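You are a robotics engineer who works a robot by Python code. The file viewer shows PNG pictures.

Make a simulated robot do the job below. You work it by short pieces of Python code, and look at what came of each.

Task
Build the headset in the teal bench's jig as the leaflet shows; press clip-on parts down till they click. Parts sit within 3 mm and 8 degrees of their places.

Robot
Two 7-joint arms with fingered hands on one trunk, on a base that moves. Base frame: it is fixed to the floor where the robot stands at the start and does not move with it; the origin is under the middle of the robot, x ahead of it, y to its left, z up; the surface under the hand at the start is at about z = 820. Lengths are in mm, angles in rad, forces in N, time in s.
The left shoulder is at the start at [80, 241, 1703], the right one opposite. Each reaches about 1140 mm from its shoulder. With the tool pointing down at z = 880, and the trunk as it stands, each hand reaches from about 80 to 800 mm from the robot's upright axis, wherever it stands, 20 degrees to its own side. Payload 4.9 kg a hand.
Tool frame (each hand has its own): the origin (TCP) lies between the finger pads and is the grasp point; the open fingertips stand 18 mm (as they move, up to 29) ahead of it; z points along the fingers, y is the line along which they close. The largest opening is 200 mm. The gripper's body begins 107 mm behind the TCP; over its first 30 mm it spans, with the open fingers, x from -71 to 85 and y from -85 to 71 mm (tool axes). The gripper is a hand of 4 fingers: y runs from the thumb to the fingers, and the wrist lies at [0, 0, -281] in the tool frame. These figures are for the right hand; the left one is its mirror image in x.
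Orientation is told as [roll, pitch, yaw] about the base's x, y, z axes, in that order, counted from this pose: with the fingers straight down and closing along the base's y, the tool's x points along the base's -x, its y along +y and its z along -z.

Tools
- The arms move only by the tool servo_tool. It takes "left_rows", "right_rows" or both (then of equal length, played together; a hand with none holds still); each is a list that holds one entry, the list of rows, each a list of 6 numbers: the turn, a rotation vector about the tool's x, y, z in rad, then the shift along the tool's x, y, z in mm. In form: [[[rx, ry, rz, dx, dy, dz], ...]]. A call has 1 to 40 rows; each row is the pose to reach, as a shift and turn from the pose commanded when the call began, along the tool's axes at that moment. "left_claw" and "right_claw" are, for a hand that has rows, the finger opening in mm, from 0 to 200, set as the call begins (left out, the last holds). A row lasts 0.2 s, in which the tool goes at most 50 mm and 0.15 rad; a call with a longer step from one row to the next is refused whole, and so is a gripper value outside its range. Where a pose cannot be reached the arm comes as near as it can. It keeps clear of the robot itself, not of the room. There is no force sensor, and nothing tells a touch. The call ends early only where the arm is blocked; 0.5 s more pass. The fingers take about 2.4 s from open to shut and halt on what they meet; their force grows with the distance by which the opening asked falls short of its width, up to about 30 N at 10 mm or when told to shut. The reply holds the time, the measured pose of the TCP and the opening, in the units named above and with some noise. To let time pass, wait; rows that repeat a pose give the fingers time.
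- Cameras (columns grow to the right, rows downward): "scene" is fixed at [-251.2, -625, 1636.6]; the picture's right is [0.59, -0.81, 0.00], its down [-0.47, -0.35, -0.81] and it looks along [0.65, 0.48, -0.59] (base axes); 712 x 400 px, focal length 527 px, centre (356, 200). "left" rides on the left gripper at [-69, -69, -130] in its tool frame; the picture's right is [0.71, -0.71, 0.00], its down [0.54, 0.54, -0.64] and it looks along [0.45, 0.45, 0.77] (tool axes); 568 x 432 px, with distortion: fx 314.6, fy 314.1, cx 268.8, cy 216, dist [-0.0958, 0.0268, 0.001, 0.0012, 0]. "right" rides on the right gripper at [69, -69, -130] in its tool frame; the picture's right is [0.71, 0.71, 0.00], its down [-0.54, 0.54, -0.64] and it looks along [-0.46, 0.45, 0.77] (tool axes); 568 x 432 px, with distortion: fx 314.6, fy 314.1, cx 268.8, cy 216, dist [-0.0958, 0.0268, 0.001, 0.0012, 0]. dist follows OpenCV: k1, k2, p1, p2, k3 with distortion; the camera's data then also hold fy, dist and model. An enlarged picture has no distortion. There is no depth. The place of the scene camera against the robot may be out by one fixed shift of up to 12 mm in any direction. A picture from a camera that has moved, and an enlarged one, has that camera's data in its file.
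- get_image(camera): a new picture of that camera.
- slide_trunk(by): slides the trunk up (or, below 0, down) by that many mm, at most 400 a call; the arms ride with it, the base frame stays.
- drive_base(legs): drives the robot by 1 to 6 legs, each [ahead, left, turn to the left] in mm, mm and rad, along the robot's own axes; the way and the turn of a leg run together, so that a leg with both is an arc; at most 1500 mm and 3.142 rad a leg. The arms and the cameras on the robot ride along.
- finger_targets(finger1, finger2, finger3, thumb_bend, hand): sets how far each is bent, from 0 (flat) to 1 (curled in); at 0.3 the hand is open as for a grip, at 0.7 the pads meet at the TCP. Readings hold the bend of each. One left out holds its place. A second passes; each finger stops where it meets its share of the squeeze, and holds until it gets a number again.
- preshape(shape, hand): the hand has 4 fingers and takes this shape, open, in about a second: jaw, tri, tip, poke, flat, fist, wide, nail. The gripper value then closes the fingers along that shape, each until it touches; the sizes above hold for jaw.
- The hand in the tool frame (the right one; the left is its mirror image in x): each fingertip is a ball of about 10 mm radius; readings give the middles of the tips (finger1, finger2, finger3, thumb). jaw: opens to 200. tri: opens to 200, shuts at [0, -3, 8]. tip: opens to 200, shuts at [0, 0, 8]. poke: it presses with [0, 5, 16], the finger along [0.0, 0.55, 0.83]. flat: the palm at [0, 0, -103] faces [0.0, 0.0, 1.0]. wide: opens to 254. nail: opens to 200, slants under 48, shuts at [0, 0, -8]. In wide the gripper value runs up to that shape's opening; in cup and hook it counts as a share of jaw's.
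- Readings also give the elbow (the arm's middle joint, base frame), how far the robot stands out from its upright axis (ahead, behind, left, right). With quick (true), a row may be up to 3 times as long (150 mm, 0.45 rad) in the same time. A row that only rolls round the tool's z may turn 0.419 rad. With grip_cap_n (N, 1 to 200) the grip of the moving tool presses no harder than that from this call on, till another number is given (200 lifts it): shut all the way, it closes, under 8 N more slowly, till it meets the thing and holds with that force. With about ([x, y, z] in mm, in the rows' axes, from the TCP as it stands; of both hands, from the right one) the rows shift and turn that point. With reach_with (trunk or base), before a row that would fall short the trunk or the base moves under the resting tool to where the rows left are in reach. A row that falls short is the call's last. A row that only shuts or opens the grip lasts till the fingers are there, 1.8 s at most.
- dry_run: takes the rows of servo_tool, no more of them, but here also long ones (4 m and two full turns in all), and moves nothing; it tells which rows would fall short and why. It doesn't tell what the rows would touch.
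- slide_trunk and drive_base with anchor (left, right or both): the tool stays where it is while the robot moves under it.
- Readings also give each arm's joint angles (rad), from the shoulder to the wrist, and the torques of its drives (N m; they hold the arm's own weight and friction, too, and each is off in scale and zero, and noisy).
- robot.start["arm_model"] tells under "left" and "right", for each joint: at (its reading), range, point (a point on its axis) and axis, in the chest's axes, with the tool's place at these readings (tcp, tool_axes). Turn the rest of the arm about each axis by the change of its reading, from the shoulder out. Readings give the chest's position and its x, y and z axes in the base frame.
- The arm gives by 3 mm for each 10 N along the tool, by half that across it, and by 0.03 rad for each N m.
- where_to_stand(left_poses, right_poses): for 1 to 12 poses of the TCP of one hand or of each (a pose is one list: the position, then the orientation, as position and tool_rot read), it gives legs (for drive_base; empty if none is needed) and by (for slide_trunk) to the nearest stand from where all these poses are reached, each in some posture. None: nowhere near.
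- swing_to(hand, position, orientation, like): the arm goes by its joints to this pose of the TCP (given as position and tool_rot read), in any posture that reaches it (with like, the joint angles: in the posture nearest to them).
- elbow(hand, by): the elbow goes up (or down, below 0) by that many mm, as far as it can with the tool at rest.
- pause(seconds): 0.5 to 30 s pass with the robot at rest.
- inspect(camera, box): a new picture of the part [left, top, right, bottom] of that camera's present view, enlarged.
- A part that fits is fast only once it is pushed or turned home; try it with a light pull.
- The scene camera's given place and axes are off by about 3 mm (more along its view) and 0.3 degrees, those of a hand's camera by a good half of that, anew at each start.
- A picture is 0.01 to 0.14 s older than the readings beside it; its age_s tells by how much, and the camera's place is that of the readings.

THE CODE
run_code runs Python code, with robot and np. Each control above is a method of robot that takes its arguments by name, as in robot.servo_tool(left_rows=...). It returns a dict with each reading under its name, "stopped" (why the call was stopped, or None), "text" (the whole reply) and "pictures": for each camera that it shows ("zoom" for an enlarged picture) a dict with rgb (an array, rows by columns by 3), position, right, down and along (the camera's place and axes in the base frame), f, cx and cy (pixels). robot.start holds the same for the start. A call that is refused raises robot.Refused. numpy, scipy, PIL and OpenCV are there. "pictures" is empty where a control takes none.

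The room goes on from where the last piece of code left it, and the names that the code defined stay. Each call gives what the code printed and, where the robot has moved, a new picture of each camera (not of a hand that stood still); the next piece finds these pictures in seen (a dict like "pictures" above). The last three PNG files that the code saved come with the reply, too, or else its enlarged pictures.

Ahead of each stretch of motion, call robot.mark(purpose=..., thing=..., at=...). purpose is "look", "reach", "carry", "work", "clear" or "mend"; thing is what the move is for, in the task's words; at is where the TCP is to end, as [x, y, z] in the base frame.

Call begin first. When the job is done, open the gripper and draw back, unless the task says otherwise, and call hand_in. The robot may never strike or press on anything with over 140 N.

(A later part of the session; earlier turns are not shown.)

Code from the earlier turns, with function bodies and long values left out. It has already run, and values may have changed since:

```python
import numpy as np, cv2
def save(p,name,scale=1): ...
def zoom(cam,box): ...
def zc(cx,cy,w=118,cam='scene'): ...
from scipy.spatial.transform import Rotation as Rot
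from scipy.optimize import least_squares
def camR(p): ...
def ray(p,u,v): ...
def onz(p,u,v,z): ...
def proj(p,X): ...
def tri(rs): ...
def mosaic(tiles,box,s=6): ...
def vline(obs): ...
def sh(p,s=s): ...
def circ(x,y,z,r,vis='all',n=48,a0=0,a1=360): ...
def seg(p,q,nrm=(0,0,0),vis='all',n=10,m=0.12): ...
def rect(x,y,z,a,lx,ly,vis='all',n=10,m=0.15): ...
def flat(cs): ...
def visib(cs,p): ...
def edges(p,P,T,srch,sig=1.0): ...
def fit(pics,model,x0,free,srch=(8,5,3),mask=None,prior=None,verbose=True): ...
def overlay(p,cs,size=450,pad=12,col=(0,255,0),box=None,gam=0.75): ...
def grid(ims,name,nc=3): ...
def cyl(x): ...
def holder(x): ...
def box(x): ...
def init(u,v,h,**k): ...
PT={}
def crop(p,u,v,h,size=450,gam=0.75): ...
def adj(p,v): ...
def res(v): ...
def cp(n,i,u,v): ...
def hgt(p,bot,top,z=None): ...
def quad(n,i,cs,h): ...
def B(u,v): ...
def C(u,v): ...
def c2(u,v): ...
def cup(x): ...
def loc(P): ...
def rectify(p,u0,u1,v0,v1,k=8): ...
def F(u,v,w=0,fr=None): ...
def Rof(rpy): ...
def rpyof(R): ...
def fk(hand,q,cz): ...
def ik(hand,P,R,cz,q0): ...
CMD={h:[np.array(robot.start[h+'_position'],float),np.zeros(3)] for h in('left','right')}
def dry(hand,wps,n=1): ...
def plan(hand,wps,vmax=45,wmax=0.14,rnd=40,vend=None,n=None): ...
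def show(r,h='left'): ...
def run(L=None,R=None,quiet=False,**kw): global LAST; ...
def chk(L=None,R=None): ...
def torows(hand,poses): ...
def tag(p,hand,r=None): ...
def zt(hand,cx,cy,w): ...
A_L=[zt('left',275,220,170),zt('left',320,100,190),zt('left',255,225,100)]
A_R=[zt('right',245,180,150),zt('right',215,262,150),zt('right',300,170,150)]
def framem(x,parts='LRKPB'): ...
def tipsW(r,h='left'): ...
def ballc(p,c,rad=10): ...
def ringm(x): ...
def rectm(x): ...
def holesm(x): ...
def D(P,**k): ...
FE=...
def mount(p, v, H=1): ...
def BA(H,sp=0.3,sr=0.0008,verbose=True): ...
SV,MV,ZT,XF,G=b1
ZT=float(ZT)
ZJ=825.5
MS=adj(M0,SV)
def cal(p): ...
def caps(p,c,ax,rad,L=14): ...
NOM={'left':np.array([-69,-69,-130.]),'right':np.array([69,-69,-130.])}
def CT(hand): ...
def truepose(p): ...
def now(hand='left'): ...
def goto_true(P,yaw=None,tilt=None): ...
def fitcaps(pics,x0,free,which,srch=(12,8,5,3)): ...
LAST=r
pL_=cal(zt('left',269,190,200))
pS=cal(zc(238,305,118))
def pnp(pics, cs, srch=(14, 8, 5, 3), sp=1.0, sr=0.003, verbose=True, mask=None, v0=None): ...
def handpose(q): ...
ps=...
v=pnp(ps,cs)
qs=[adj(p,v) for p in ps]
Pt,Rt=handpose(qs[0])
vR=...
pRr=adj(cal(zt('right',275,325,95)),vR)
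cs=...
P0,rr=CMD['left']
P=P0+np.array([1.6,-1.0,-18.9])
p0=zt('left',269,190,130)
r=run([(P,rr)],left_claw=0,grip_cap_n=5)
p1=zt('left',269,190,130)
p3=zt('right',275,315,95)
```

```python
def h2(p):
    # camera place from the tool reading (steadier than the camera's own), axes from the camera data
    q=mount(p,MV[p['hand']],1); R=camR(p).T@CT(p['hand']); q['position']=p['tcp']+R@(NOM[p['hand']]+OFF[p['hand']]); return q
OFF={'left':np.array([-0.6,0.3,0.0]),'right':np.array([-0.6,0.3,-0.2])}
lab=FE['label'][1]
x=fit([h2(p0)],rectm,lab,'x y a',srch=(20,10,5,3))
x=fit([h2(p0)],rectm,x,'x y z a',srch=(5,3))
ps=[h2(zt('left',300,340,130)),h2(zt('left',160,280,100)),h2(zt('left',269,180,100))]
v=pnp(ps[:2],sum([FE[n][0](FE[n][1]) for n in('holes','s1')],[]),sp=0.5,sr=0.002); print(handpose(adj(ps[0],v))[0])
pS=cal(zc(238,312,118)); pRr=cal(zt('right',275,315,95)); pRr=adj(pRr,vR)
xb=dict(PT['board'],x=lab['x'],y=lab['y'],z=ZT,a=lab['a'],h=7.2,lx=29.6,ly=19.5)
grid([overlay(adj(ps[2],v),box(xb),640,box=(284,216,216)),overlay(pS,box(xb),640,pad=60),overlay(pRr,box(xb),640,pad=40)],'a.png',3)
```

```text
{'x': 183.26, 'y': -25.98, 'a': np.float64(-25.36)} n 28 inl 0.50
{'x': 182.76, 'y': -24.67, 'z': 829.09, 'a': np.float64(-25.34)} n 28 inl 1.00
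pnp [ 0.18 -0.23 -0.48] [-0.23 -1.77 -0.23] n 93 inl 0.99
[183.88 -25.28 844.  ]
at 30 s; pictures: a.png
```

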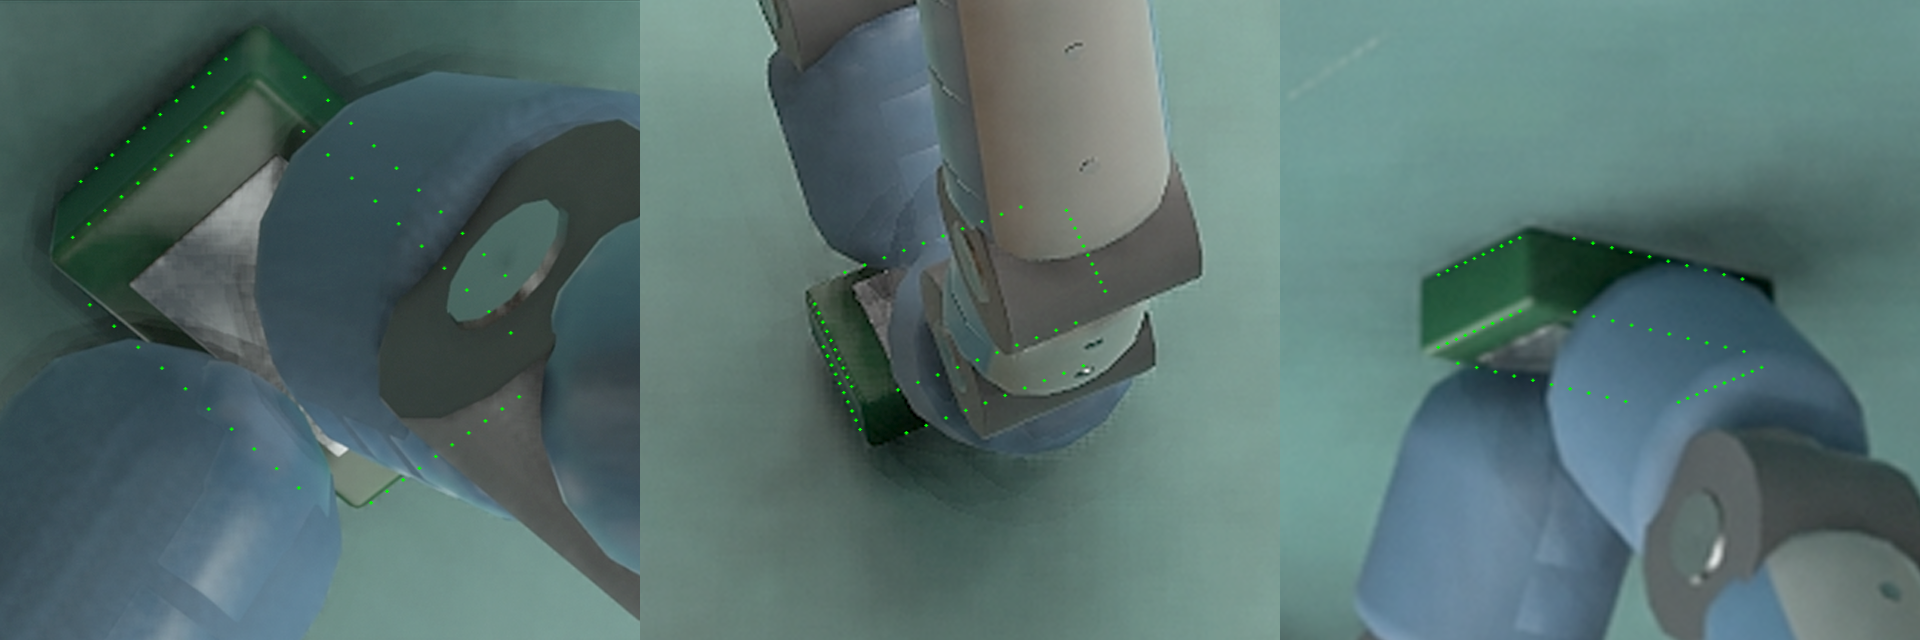

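```python
P0,rr=CMD['left']
r=run([(P0,rr)]*3,left_claw=30); print(r['left_fingertips'],r['left_joint torques'])
P=P0+np.array([-0.8,-0.2,-8.0])
r=run(plan('left',[(P,rr)],vmax=8)); print(r['left_fingertips'],r['left_joint torques'])
p1=zt('left',269,190,130); p3=zt('right',275,312,95)
grid([crop(p1,284,216,216,640),crop(p3,284,216,140,640),crop(zc(238,315,118),356,200,120,640)],'a.png',3)
```

```text
left t 31.8 pos [184.4 -25.8 843.3] -cmd [-2.42  0.81  2.65] rot err mrad [ 2.74  6.44 -0.17] w 30.4 stopped None
[[-145.8, 0.2, -13.6], [-0.4, 24.9, 7.6], [145.9, -0.3, -13.1], [-0.2, -24.7, 7.2]] [-1.53, 12.07, 4.96, 6.74, -0.23, -0.02, 0.12]
left t 32.6 pos [184.7 -26.4 838.2] -cmd [-1.32  0.41  5.55] rot err mrad [ 4.58  5.66 -0.17] w 31.3 stopped None
[[-145.8, 0.2, -13.6], [-0.4, 24.9, 7.6], [145.8, -0.1, -14.5], [-0.2, -24.7, 7.2]] [-2.07, 10.62, 3.33, 3.86, -0.39, 0.51, 0.1]
at 33 s; pictures: scene, left, a.png
```

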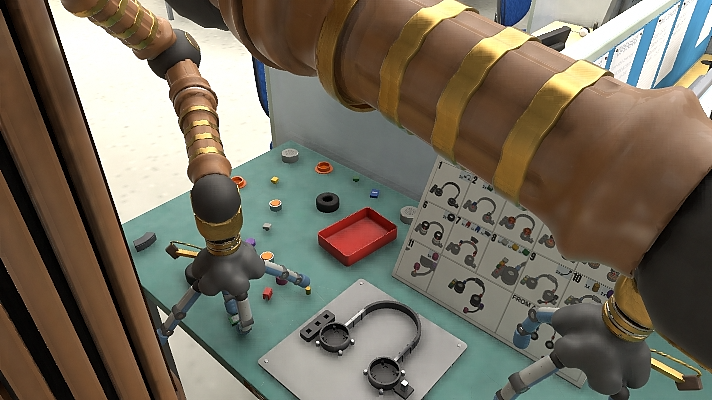

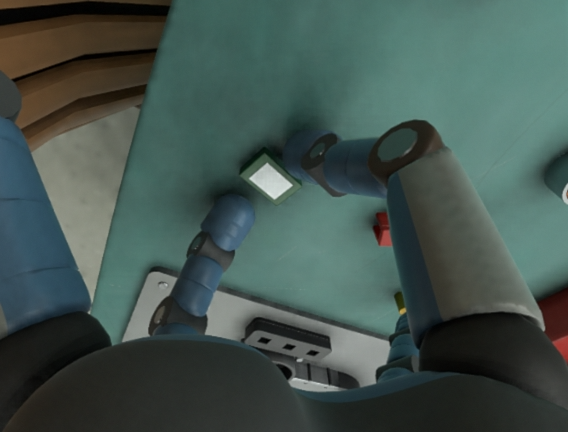

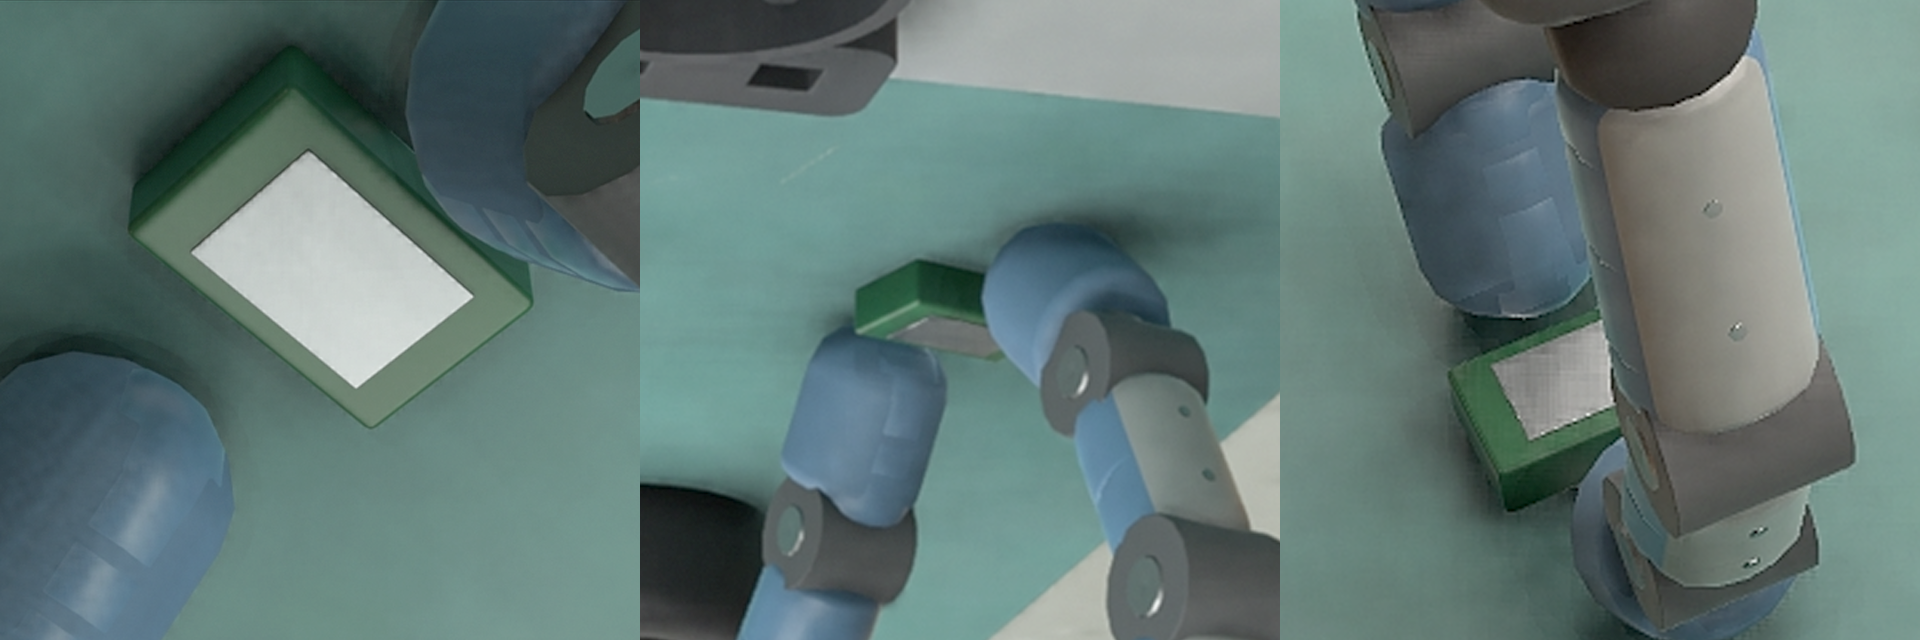

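```python
P0,rr=CMD['left']; P=P0+np.array([-0.8,0.4,1.5])
r=run([(P,rr)]*7,left_claw=0,grip_cap_n=5); print(r['left_fingertips'],r['left_bend'],r['left_joint torques'])
p1=zt('left',269,190,130); p3=zt('right',275,312,95)
grid([crop(p1,284,216,216,640),crop(p3,284,216,140,640),crop(zc(238,315,118),356,200,120,640)],'a.png',3)
```

```text
left t 34.5 pos [182.4 -26.6 838. ] -cmd [-2.82 -0.19  3.85] rot err mrad [ 4.58  5.66 -2.17] w 16.7 stopped None
[[-124.8, -0.1, 1.5], [-0.2, 17.1, 8.6], [126.2, 0.0, 0.7], [0.2, -16.8, 8.0]] [0.19, 0.67, 0.19, 0.67] [-1.78, 10.51, 3.39, 5.09, -0.19, 0.45, 0.09]
at 34 s; pictures: scene, left, a.png
```

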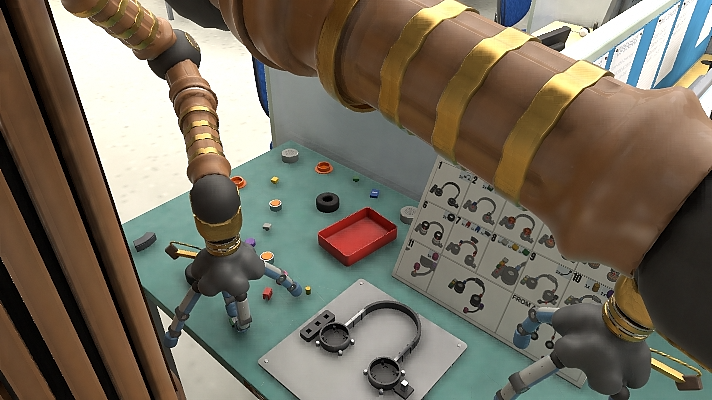

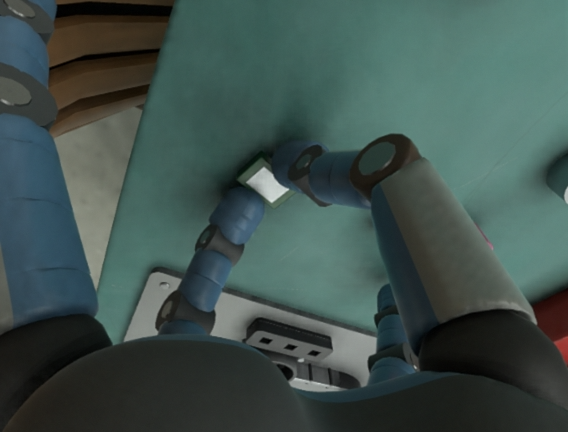

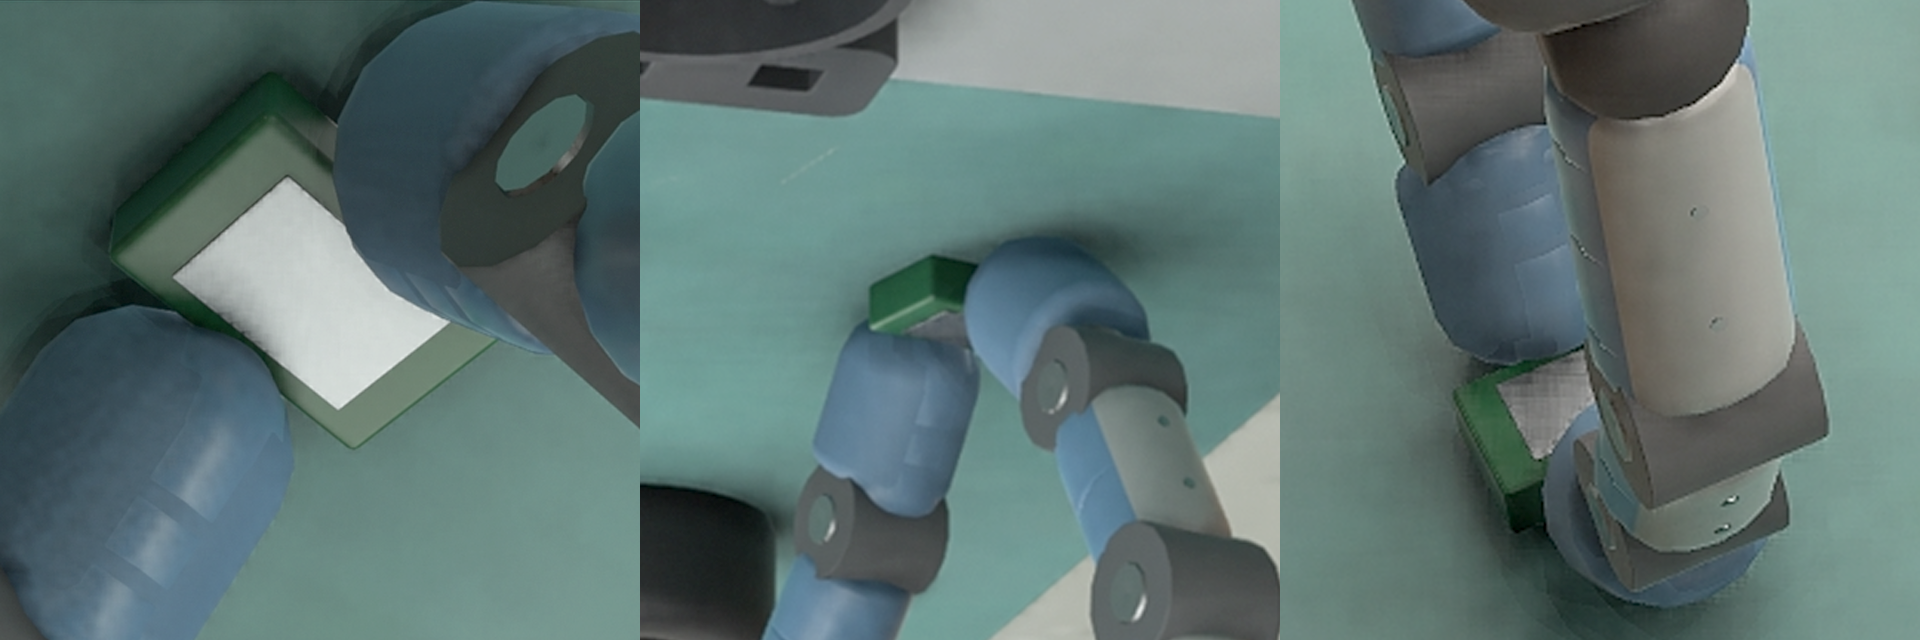

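```python
robot.mark(purpose='carry',thing='green board into the right ear cup',at=[243.0,-332.6,862.0])
P0,rr=CMD['left']
r=run([(P0+[0,0,d],rr) for d in(4,11,19,28,40,50)]); print(r['left_fingertips'],r['left_bend'],r['left_joint torques'])
p2=zt('left',269,190,130); p3=zt('right',275,335,95)
grid([crop(p1,284,216,216,640),crop(p2,284,216,216,640),crop(p3,284,216,140,640)],'a.png',3)
```

```text
left t 36.2 pos [184.2 -27.4 885.6] -cmd [-1.02 -0.99  1.45] rot err mrad [ 0.89  7.22 -0.16] w 0.0 stopped None
[[-145.7, 0.1, -13.0], [0.0, 7.5, 8.7], [144.8, 0.3, -12.1], [-0.1, -8.9, 7.2]] [0.0, 0.7, 0.0, 0.7] [-0.87, 11.84, 4.81, 6.95, -0.26, -0.06, 0.12]
at 36 s; pictures: scene, left, a.png
```

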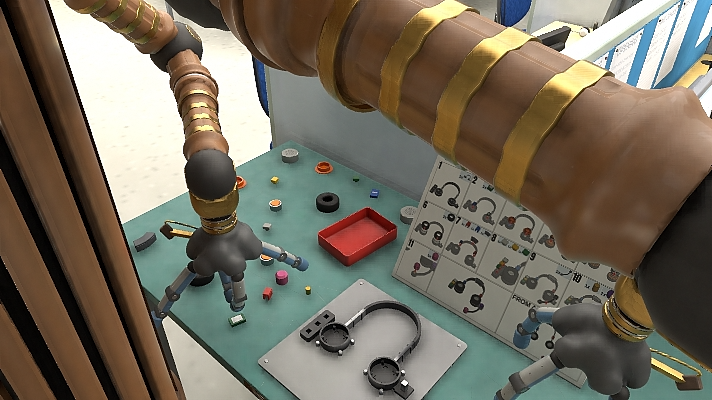

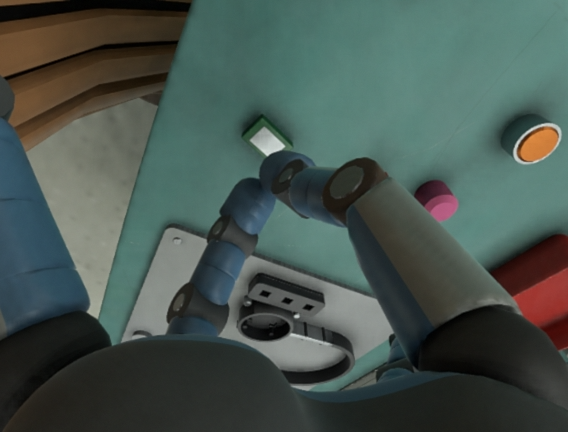

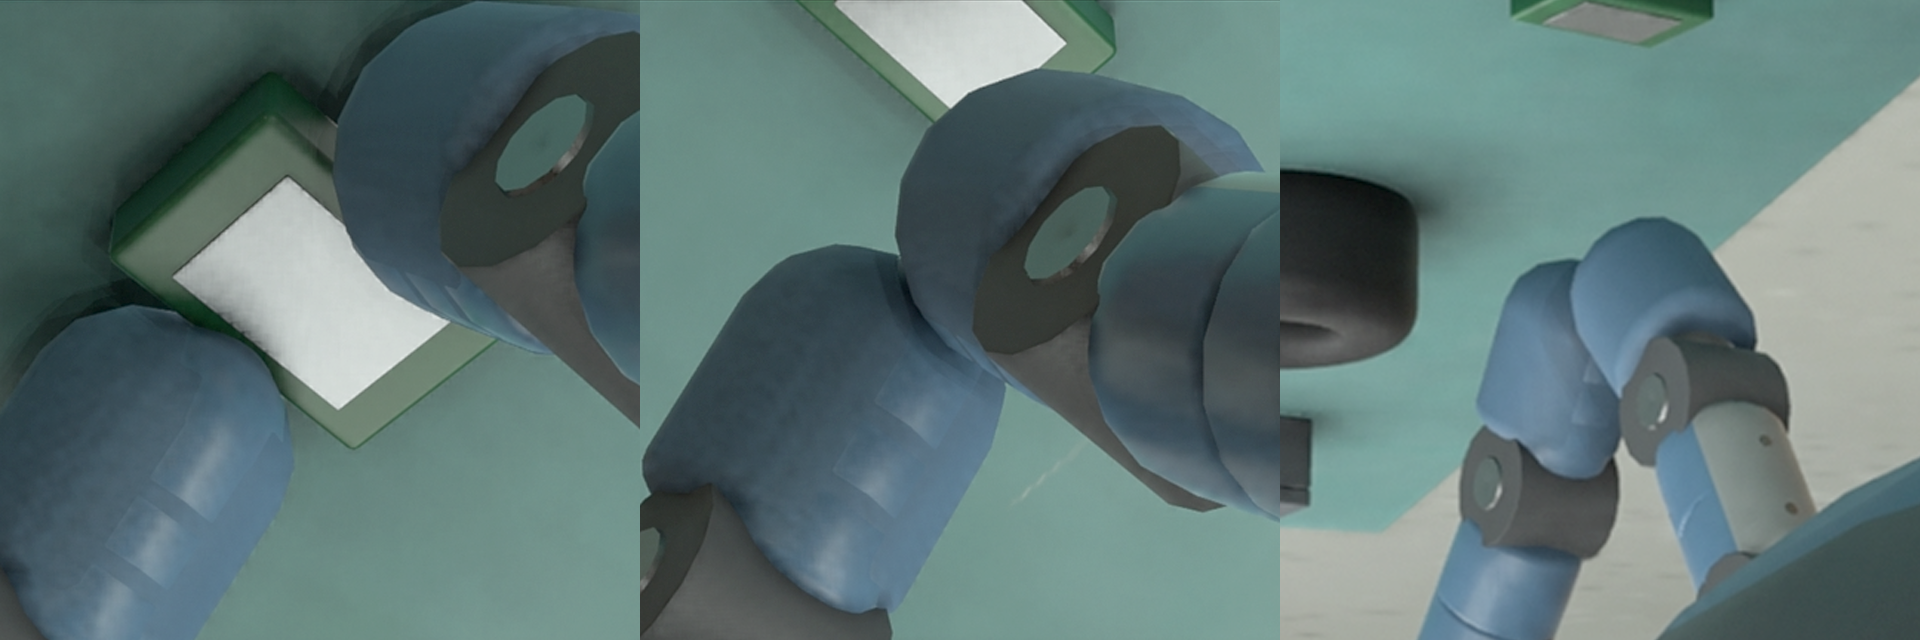

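```python
robot.mark(purpose='mend',thing='green board (step 2)',at=[183.0,-25.5,825.0])
pS=cal(zc(238,320,118)); lab=fit([pS],rectm,lab,'x y a',srch=(8,5,3))
LAST=robot.preshape(shape='nail',hand='left')
P0,rr=CMD['left']; rr=rr.copy(); rr[2]=np.radians(-196)
def off(): return np.array(LAST['left_position'])-CMD['left'][0]
EO=np.array([-1.6,0.3,1.7])   # reading minus my commanded pose, in free air
def cmdfor(P): return np.array(P,float)-EO
tgt=np.array([lab['x']+0.9,lab['y']-0.3,0])
r=run(plan('left',[(cmdfor(tgt+[0,0,856]),rr)],n=13),left_claw=30,grip_cap_n=20); print(r['left_fingertips'])
r=run(plan('left',[(cmdfor(tgt+[0,0,ZT+2.5]),rr)],vmax=12)); print(r['left_fingertips'],r['left_joint torques'])
p1=zt('left',269,215,130); p3=zt('right',275,312,95)
grid([crop(p1,284,216,216,640),crop(p3,284,216,140,640),crop(zc(238,315,118),356,200,120,640)],'a.png',3)
```

```text
{'x': 181.22, 'y': -25.56, 'a': np.float64(-22.96)} n 28 inl 1.00
left t 40.2 pos [181.7 -27.  854.7] -cmd [-2.02 -0.84  0.4 ] rot err mrad [ 1.94  6.72 -4.34] w 34.5 stopped None
[[-141.5, 0.5, -8.1], [0.6, 23.8, -9.0], [144.7, 0.0, -12.9], [0.2, -31.9, -5.8]]
left t 41.6 pos [181.7 -25.7 820.6] -cmd [-2.02  0.46  0.54] rot err mrad [ 1.94  6.72 -4.34] w 31.1 stopped None
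[[-144.7, 0.7, -11.4], [-0.4, 24.9, -7.8], [144.7, -0.4, -13.1], [-0.5, -25.6, -6.8]] [-1.76, 10.64, 4.49, 6.67, -0.19, 0.03, 0.12]
at 42 s; pictures: scene, left, a.png
```

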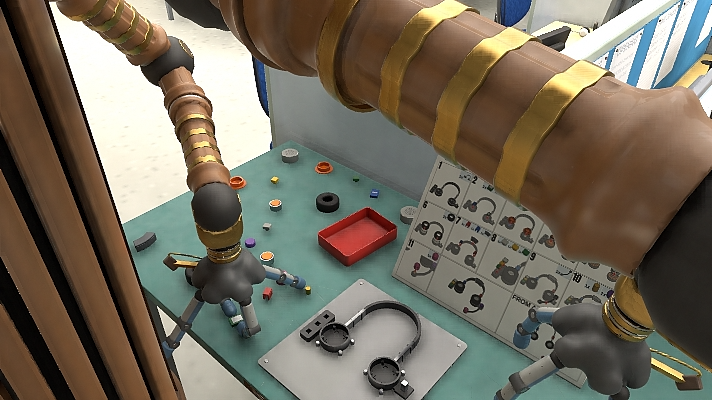

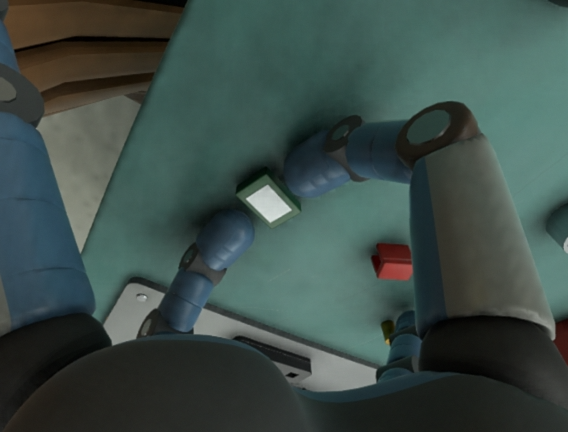

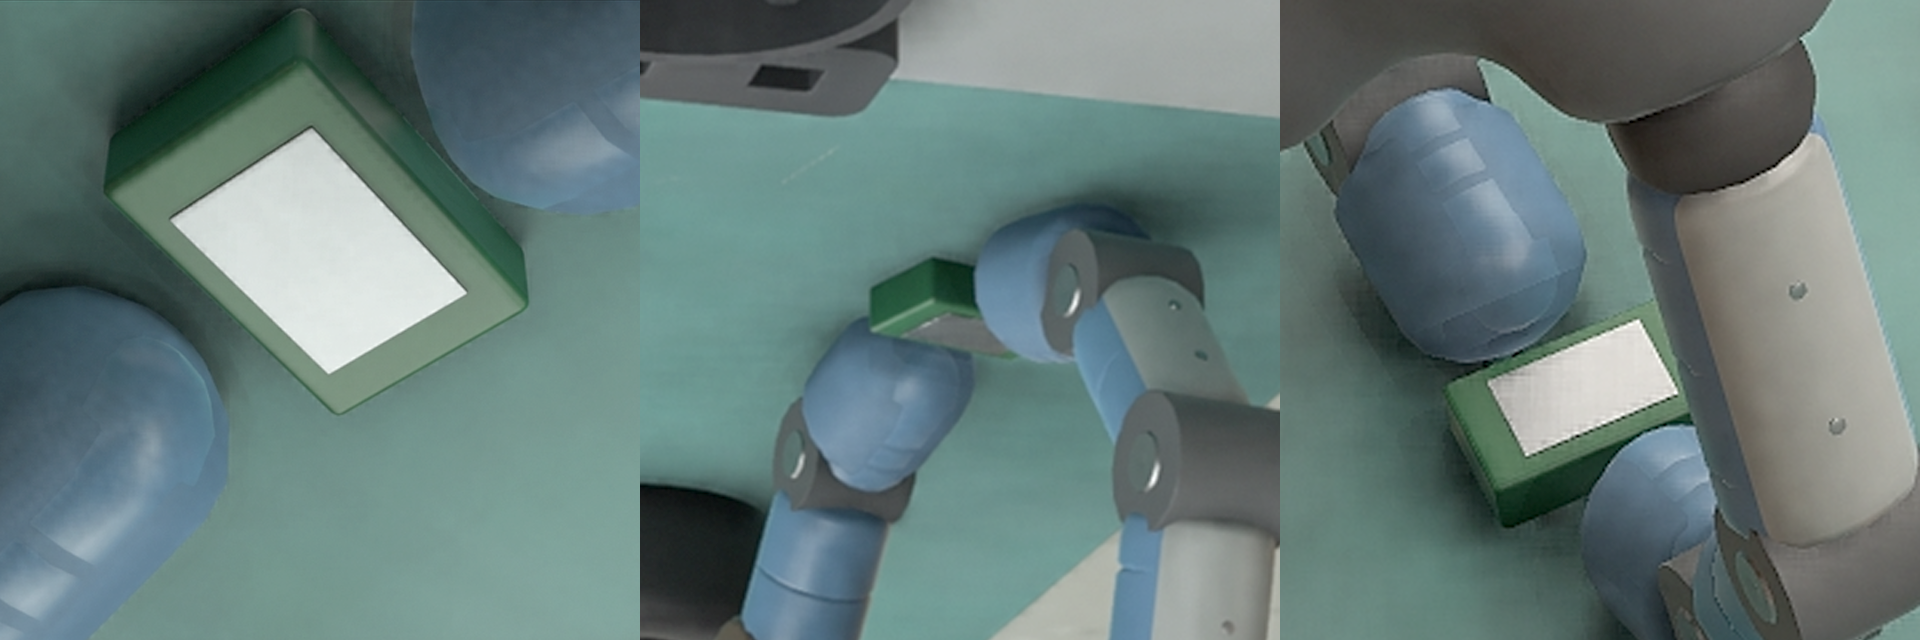

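```python
P0,rr=CMD['left']
r=run([(P0,rr)],left_claw=0,grip_cap_n=5); print(r['left_fingertips'],r['left_bend'],r['left_joint torques'])
p1=zt('left',269,215,130)
robot.mark(purpose='carry',thing='green board into the right ear cup',at=[243.0,-332.6,846.0])
r=run([(P0+[0,0,d],rr) for d in(6,14,22,30,38)]); print(r['left_fingertips'],r['left_bend'],r['left_joint torques'])
p2=zt('left',269,215,130); p3=zt('right',275,325,95)
grid([crop(p1,284,216,216,640),crop(p2,284,216,216,640),crop(p3,284,216,140,640)],'a.png',3)
```

```text
left t 42.7 pos [181.6 -25.9 820.5] -cmd [-2.12  0.26  0.44] rot err mrad [ 1.94  6.72 -4.34] w 17.6 stopped None
[[-141.0, -0.3, -9.1], [0.5, 18.6, -7.9], [141.0, 0.7, -8.3], [0.4, -16.8, -8.1]] [0.0, 0.72, 0.0, 0.62] [-1.31, 10.76, 4.53, 6.85, -0.23, 0.04, 0.06]
left t 44.1 pos [180.1 -26.3 858.8] -cmd [-3.62 -0.14  0.74] rot err mrad [ 0.02  7.28 -4.33] w 15.2 stopped None
[[-122.2, 0.0, 3.7], [0.5, 18.6, -7.9], [121.5, 0.2, 3.5], [0.4, -16.8, -8.1]] [0.22, 0.72, 0.22, 0.62] [-1.46, 11.33, 4.85, 6.78, -0.05, -0.13, 0.07]
at 44 s; pictures: scene, left, a.png
```

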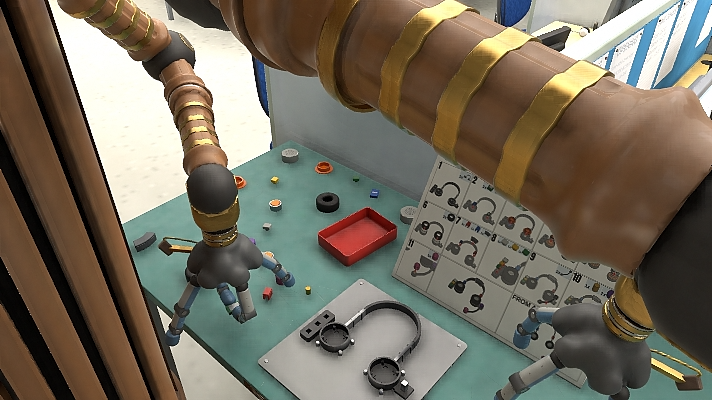

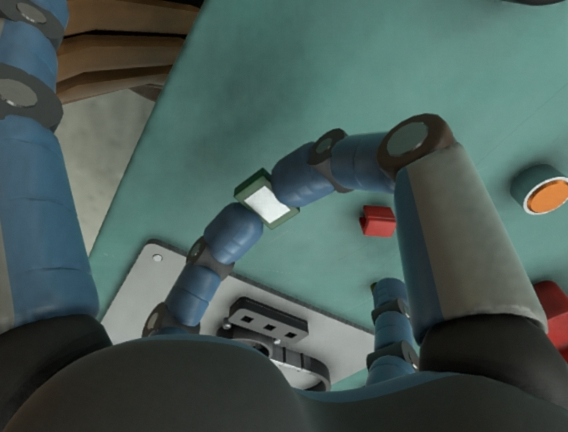

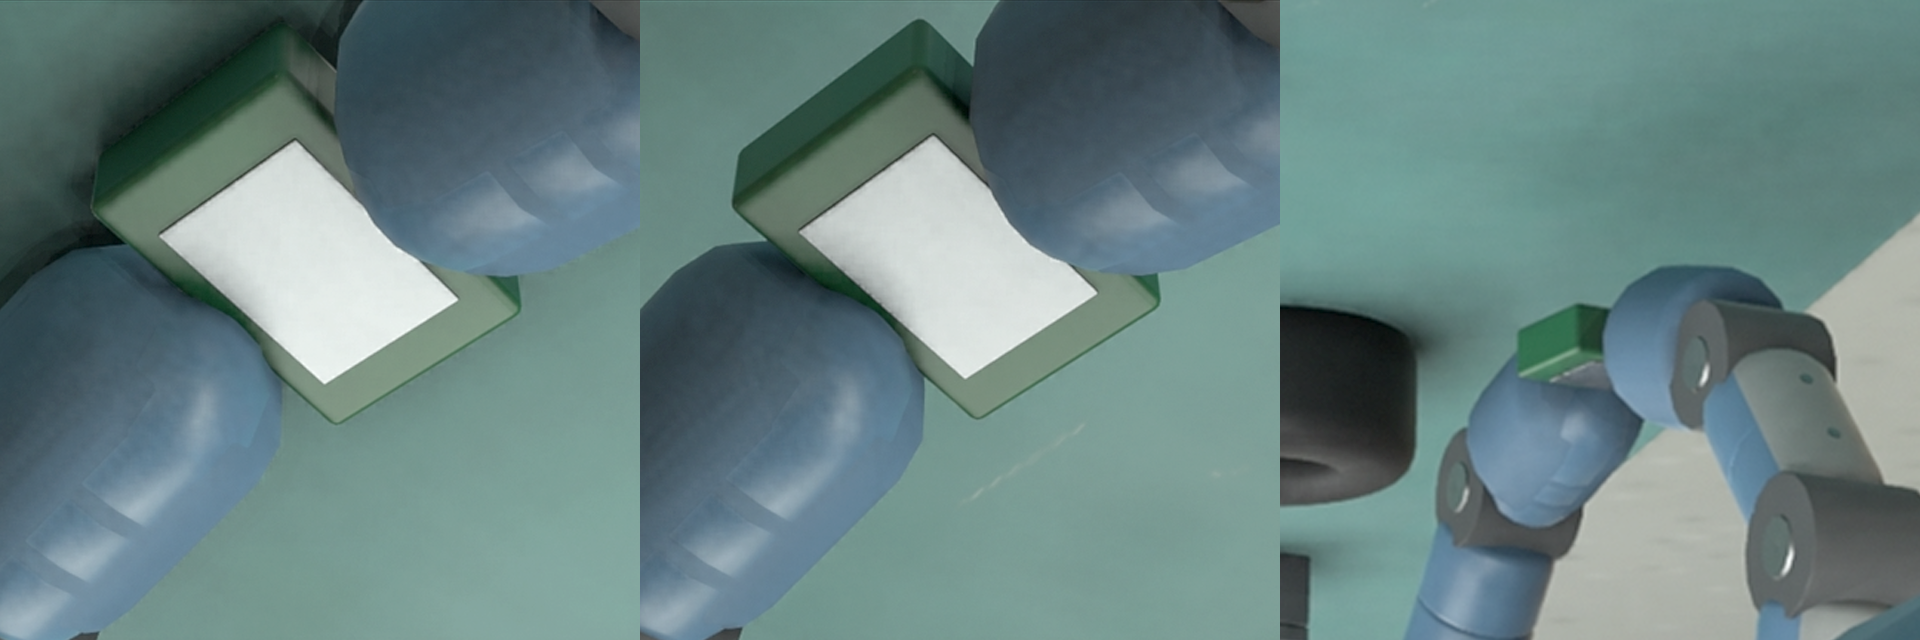

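```python
def framem(x,parts='LRKB'):
    f=lambda u,v,w:F(u,v,w,x); out=[]
    if 'L' in parts: c=f(0,60,17.9); out+=[circ(*c,x.get('ro',29),n=60),circ(*c,x.get('ri',26),n=60)]
    if 'R' in parts: c=f(0,-60,17.9); out+=[circ(*c,x.get('ro',29),n=60),circ(*c,x.get('ri',26),n=60)]
    if 'K' in parts:
        for u in(-24,0,24): out+=rect(*f(u+x['ku'],x['kv'],x['kh']),x['a'],x['ks'],x['ks'],n=4,m=0.2)
    if 'P' in parts: out+=rect(*f(0,x['pv'],x['ph']),x['a'],x['ps'],x['ps'],n=4,m=0.2)
    if 'B' in parts:
        c=f(x['bu'],0,x['bh']); a=np.degrees(x['a']); out+=[circ(*c,60+x['bw']/2,n=40,a0=a-85,a1=a+85),circ(*c,60-x['bw']/2,n=40,a0=a-85,a1=a+85)]
    return out
c=(XF['cupL']+XF['cupR'])/2
FR=fit([MS],lambda x:framem(x,'LRKPB'),dict(x=c[0],y=c[1],z=ZJ,a=np.radians(-5.55),ku=0,kv=106,kh=12,ks=9.2,pv=-105,ph=22,ps=9.4,bu=84,bh=17.9,bw=6.3,ro=29,ri=26),'x y a kv kh ks pv ph ps bu bw ro ri',srch=(3,2.5,2))
def loc(P):
    d=np.array(P)-[FR['x'],FR['y'],FR['z']]; c,s_=np.cos(FR['a']),np.sin(FR['a']); return np.array([c*d[0]+s_*d[1],-s_*d[0]+c*d[1],d[2]])
for n,z,L in [('ribsL',17.9,[B(1024,432),B(1173,303),B(968,397),B(1117,269)]),('ribsR',17.9,[C(771,328),C(920,181),C(712,287),C(859,141)])]:
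    print(n,[tuple(np.round(loc(onz(MS,*uv,ZJ+z)),1).tolist()[:2]) for uv in L])
def label(x,lx=19.75,ly=13.7):
    R=Rot.from_euler('xyz',[x.get('tx',0),x.get('ty',0),x['a']]).as_matrix(); o_=np.array([x['x'],x['y'],x['z']])
    return [(o_+P@R.T,T_@R.T,N@R.T,v_) for P,T_,N,v_ in rect(0,0,0,0,lx,ly,n=12,m=0.08)]
q=h2(p2); T0=np.array(LAST['left_position'])
xb=fit([q],label,dict(x=T0[0],y=T0[1],z=T0[2]+6.3,a=np.radians(-20)),'x y a',srch=(25,12,6,3))
print('offset',np.array([xb['x'],xb['y']])-T0[:2],'yaw in hand',np.degrees(xb['a']-rpyof(truepose(p2)[1])[2]+np.pi))
grid([overlay(MS,framem(FR,'LRKPB'),900),overlay(q,label(xb),900,pad=80)],'a.png',2)
```

```text
{'x': 248.79, 'y': -272.97, 'a': np.float64(-5.57), 'kv': 105.93, 'kh': 11.7, 'ks': 9.22, 'pv': -105.32, 'ph': 22.94, 'ps': 9.54, 'bu': 84.21, 'bw': 5.47, 'ro': 28.93, 'ri': 25.88} n 375 inl 0.90
ribsL [(47.5, 55.7), (71.8, 55.7), (47.1, 63.4), (71.4, 63.5)]
ribsR [(47.4, -63.7), (71.9, -63.9), (47.4, -56.2), (71.8, -56.3)]
{'x': 178.79, 'y': -26.47, 'a': np.float64(-20.44)} n 44 inl 0.95
offset [-1.31 -0.17] yaw in hand -4.149516928244111
at 44 s; pictures: a.png
```

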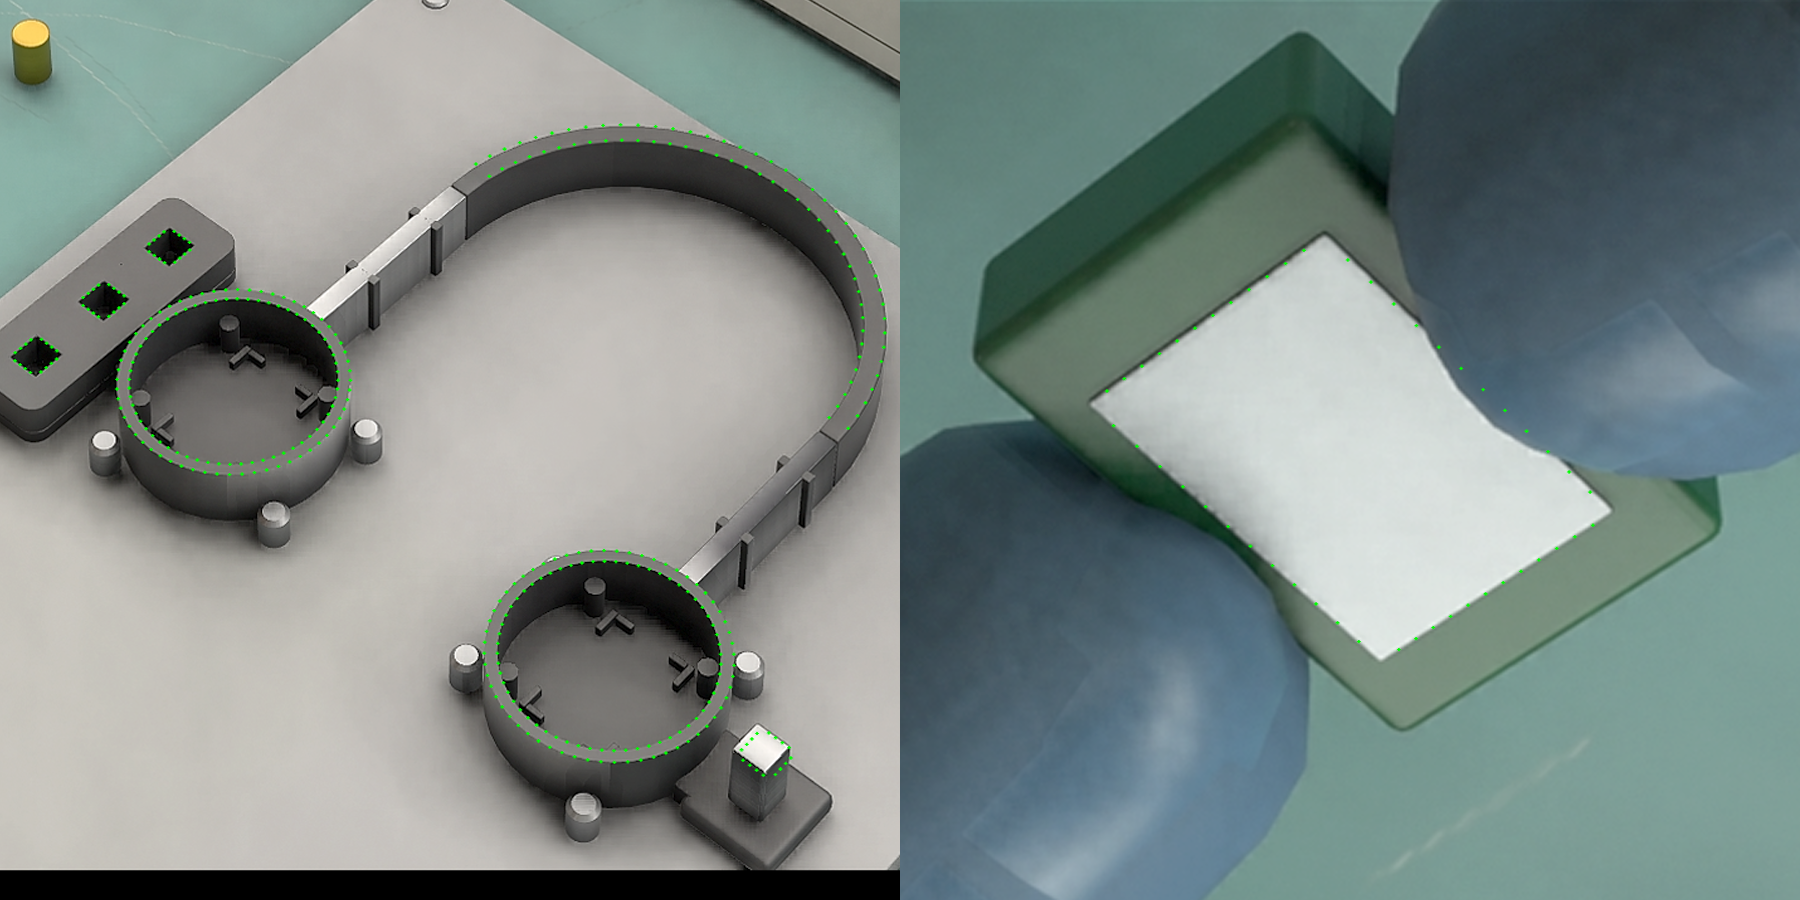

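```python
EO=np.array([-2.2,0.2,0.8])
P0,rr=CMD['left']; rr=rr.copy(); rr[2]=np.radians(-181.2)
tg=F(0,-60,0)+[1.3,0,0]; tg[2]=856
ps=plan('left',[(P0+[5,-20,35],(rr+CMD['left'][1])/2),(cmdfor(tg+[0,0,40]),rr),(cmdfor(tg),rr)],vmax=35,rnd=25)
print(chk(ps))
r=run(ps,grip_cap_n=4); print(r['left_fingertips'],r['left_elbow'],r['left_joint angles'],r['chest position'],r['right_position'])
def look(X,wl=150,ws=118,wr=95):
    # enlarged pictures of a point from all three cameras
    out=[]
    for cam,w in(('left',wl),('scene',ws),('right',wr)):
        p=robot.get_image(camera=cam)['pictures'][cam]; p=cal(tag(p,cam)) if cam!='scene' else cal(p); u,v_=proj(p,X)
        q=zc(u,v_,w,cam); out.append(h2(tag(q,cam)) if cam!='scene' else cal(q))
    return out
pics=look(F(0,-60,22),190)
grid([crop(pics[0],284,216,216,640),crop(pics[1],*proj(pics[1],F(0,-60,22)),150,640),crop(pics[2],284,216,216,640)],'a.png',3)
```

```text
every row is in reach
left fingertips at the last pose, as now bent (base frame): [[123.0, -331.0, 853.0], [244.0, -352.0, 865.0], [367.0, -336.0, 854.0], [245.0, -317.0, 865.0]]
left t 47.1 pos [ 244.2 -332.2  855.6] -cmd [-2.26  0.69  0.4 ] rot err mrad [ 4.96 -2.11 -1.64] w 15.6 stopped None
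[[-125.9, 0.5, 1.9], [-1.3, 17.3, -7.1], [125.9, 0.1, 1.2], [0.4, -16.8, -8.1]] [329.4, 68.1, 1200.7] [-0.464, 0.726, -1.485, 1.389, 0.724, -1.494, 0.258] [3.8, -5.7, 1533.1] [296.3, -593.6, 950.5]
at 47 s; pictures: scene, left, a.png
```

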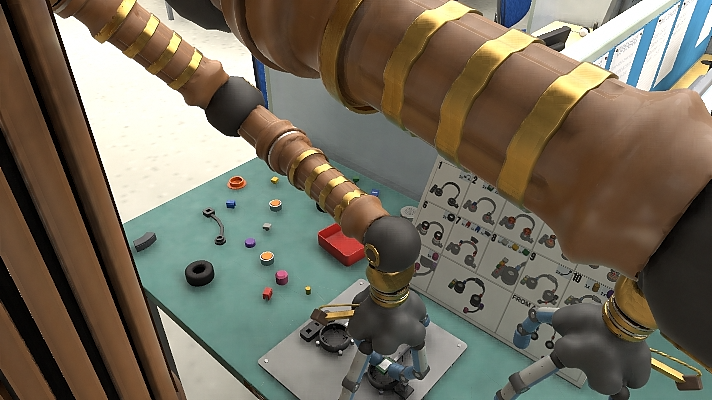

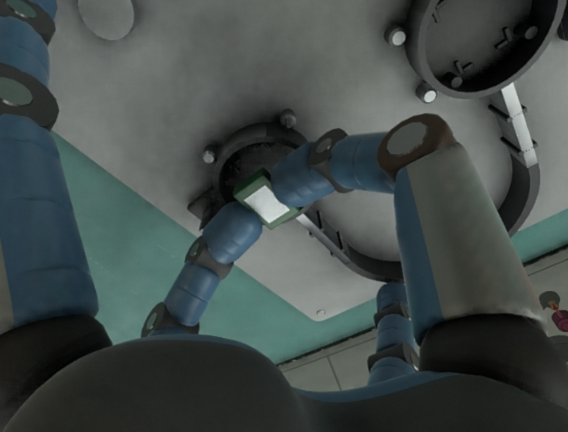

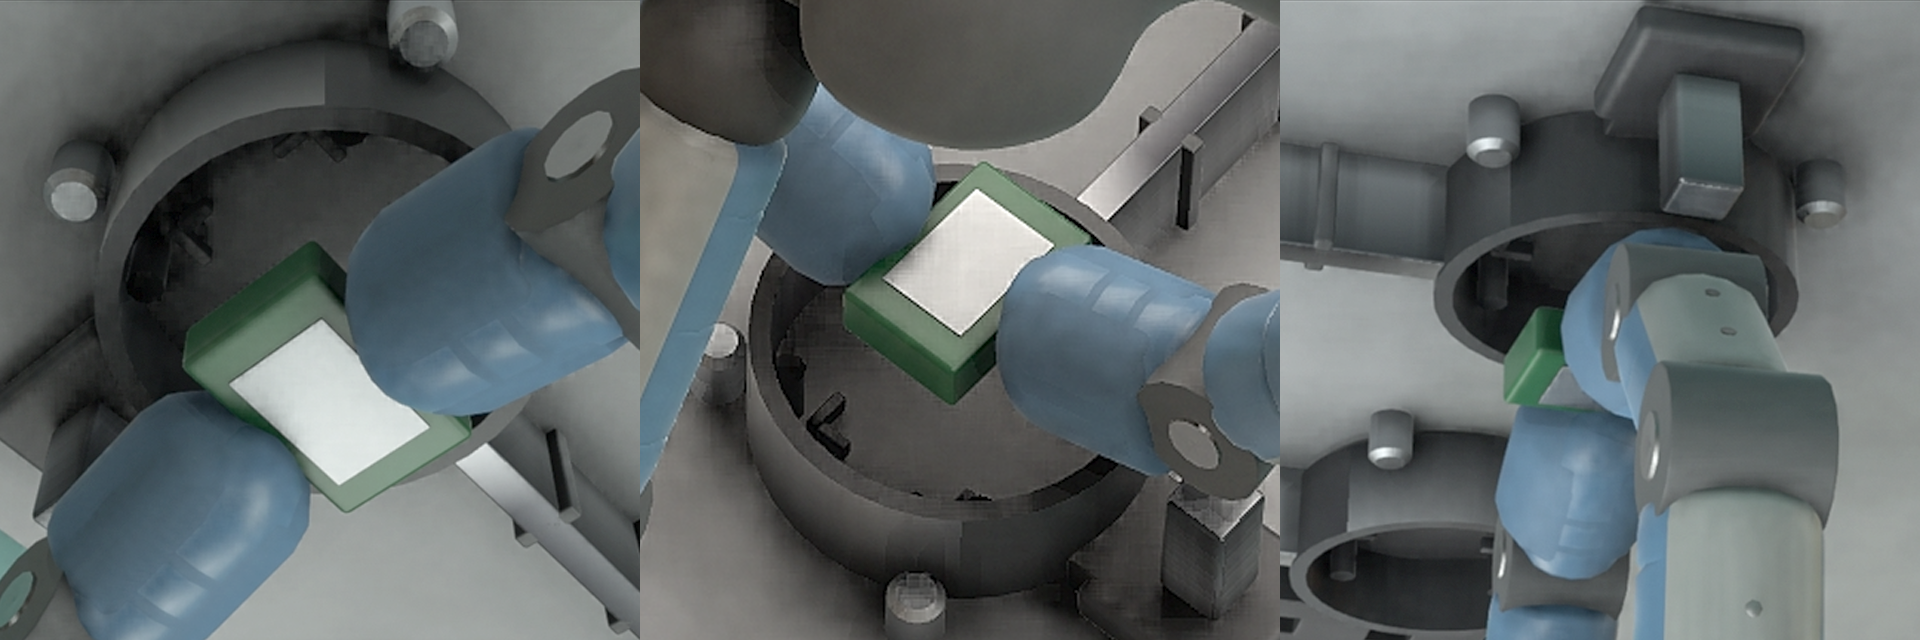

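```python
def hzoom(X,w,cam='left'):
    p=cal(tag(robot.get_image(camera=cam)['pictures'][cam],cam)); u,v_=proj(p,X); return h2(tag(zc(u,v_,w,cam),cam))
exL=hzoom(F(0,60,18),170); exB=hzoom(F(120,-45,18),120)
vL=pnp([pics[0],exL,exB],framem(FR,'LRB'),srch=(10,6,4,3,2),sp=0.7)
qL=adj(pics[0],vL); print('hand',handpose(qL)[0],'reading',LAST['left_position'])
vR=pnp([pics[2]],framem(FR,'LR'),srch=(10,6,4,3,2),sp=1.5); qR=adj(pics[2],vR)
T0=np.array(LAST['left_position'])
x0=dict(x=T0[0]-1.3,y=T0[1],z=T0[2]+6.3,a=FR['a'],tx=0,ty=0)
xb=fit([qL,pics[1]],label,x0,'x y z a',srch=(12,6,3,2)); xb=fit([qL,pics[1]],label,xb,'x y z a tx ty',srch=(3,2))
print('in frame',loc([xb[k] for k in 'xyz']),np.degrees(xb['a']-FR['a']))
def postm(x): return rect(*F(x['pu'],x['pv'],x['ph']),FR['a'],x['ps'],x['ps'],n=6,m=0.2)
xp=fit([MS,qR,adj(cal(A_L[0]),G['LA']),adj(cal(A_R[0]),G['RA'])],postm,dict(pu=0,pv=-105,ph=24.5,ps=9.4),'pu pv ph ps',srch=(4,3,2))
cs=framem(FR,'LRB')+label(xb)+postm(xp)
grid([overlay(qL,cs,640,box=(284,216,216)),overlay(pics[1],cs,640,box=(*proj(pics[1],F(0,-60,22)),150)),overlay(qR,cs,640,box=(284,216,216))],'a.png',3)
```

```text
pnp [-0.43  1.13 -2.02] [-5.63 -7.91 -2.43] n 173 inl 0.83
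hand [ 243.67 -332.03  854.8 ] reading [244.2, -332.2, 855.6]
pnp [-0.13  1.49 -2.07] [ 1.59  1.63 -2.16] n 191 inl 0.84
{'x': 243.61, 'y': -333.07, 'z': 859.92, 'a': np.float64(-6.33)} n 89 inl 0.92
{'x': 243.65, 'y': -332.99, 'z': 859.85, 'a': np.float64(-6.73), 'tx': np.float64(-1.9), 'ty': np.float64(-0.84)} n 92 inl 0.96
in frame [  0.71 -60.23  34.35] -1.165462311278763
{'pu': -0.16, 'pv': -103.66, 'ph': 23.49, 'ps': 9.31} n 96 inl 0.86
at 47 s; pictures: a.png
```

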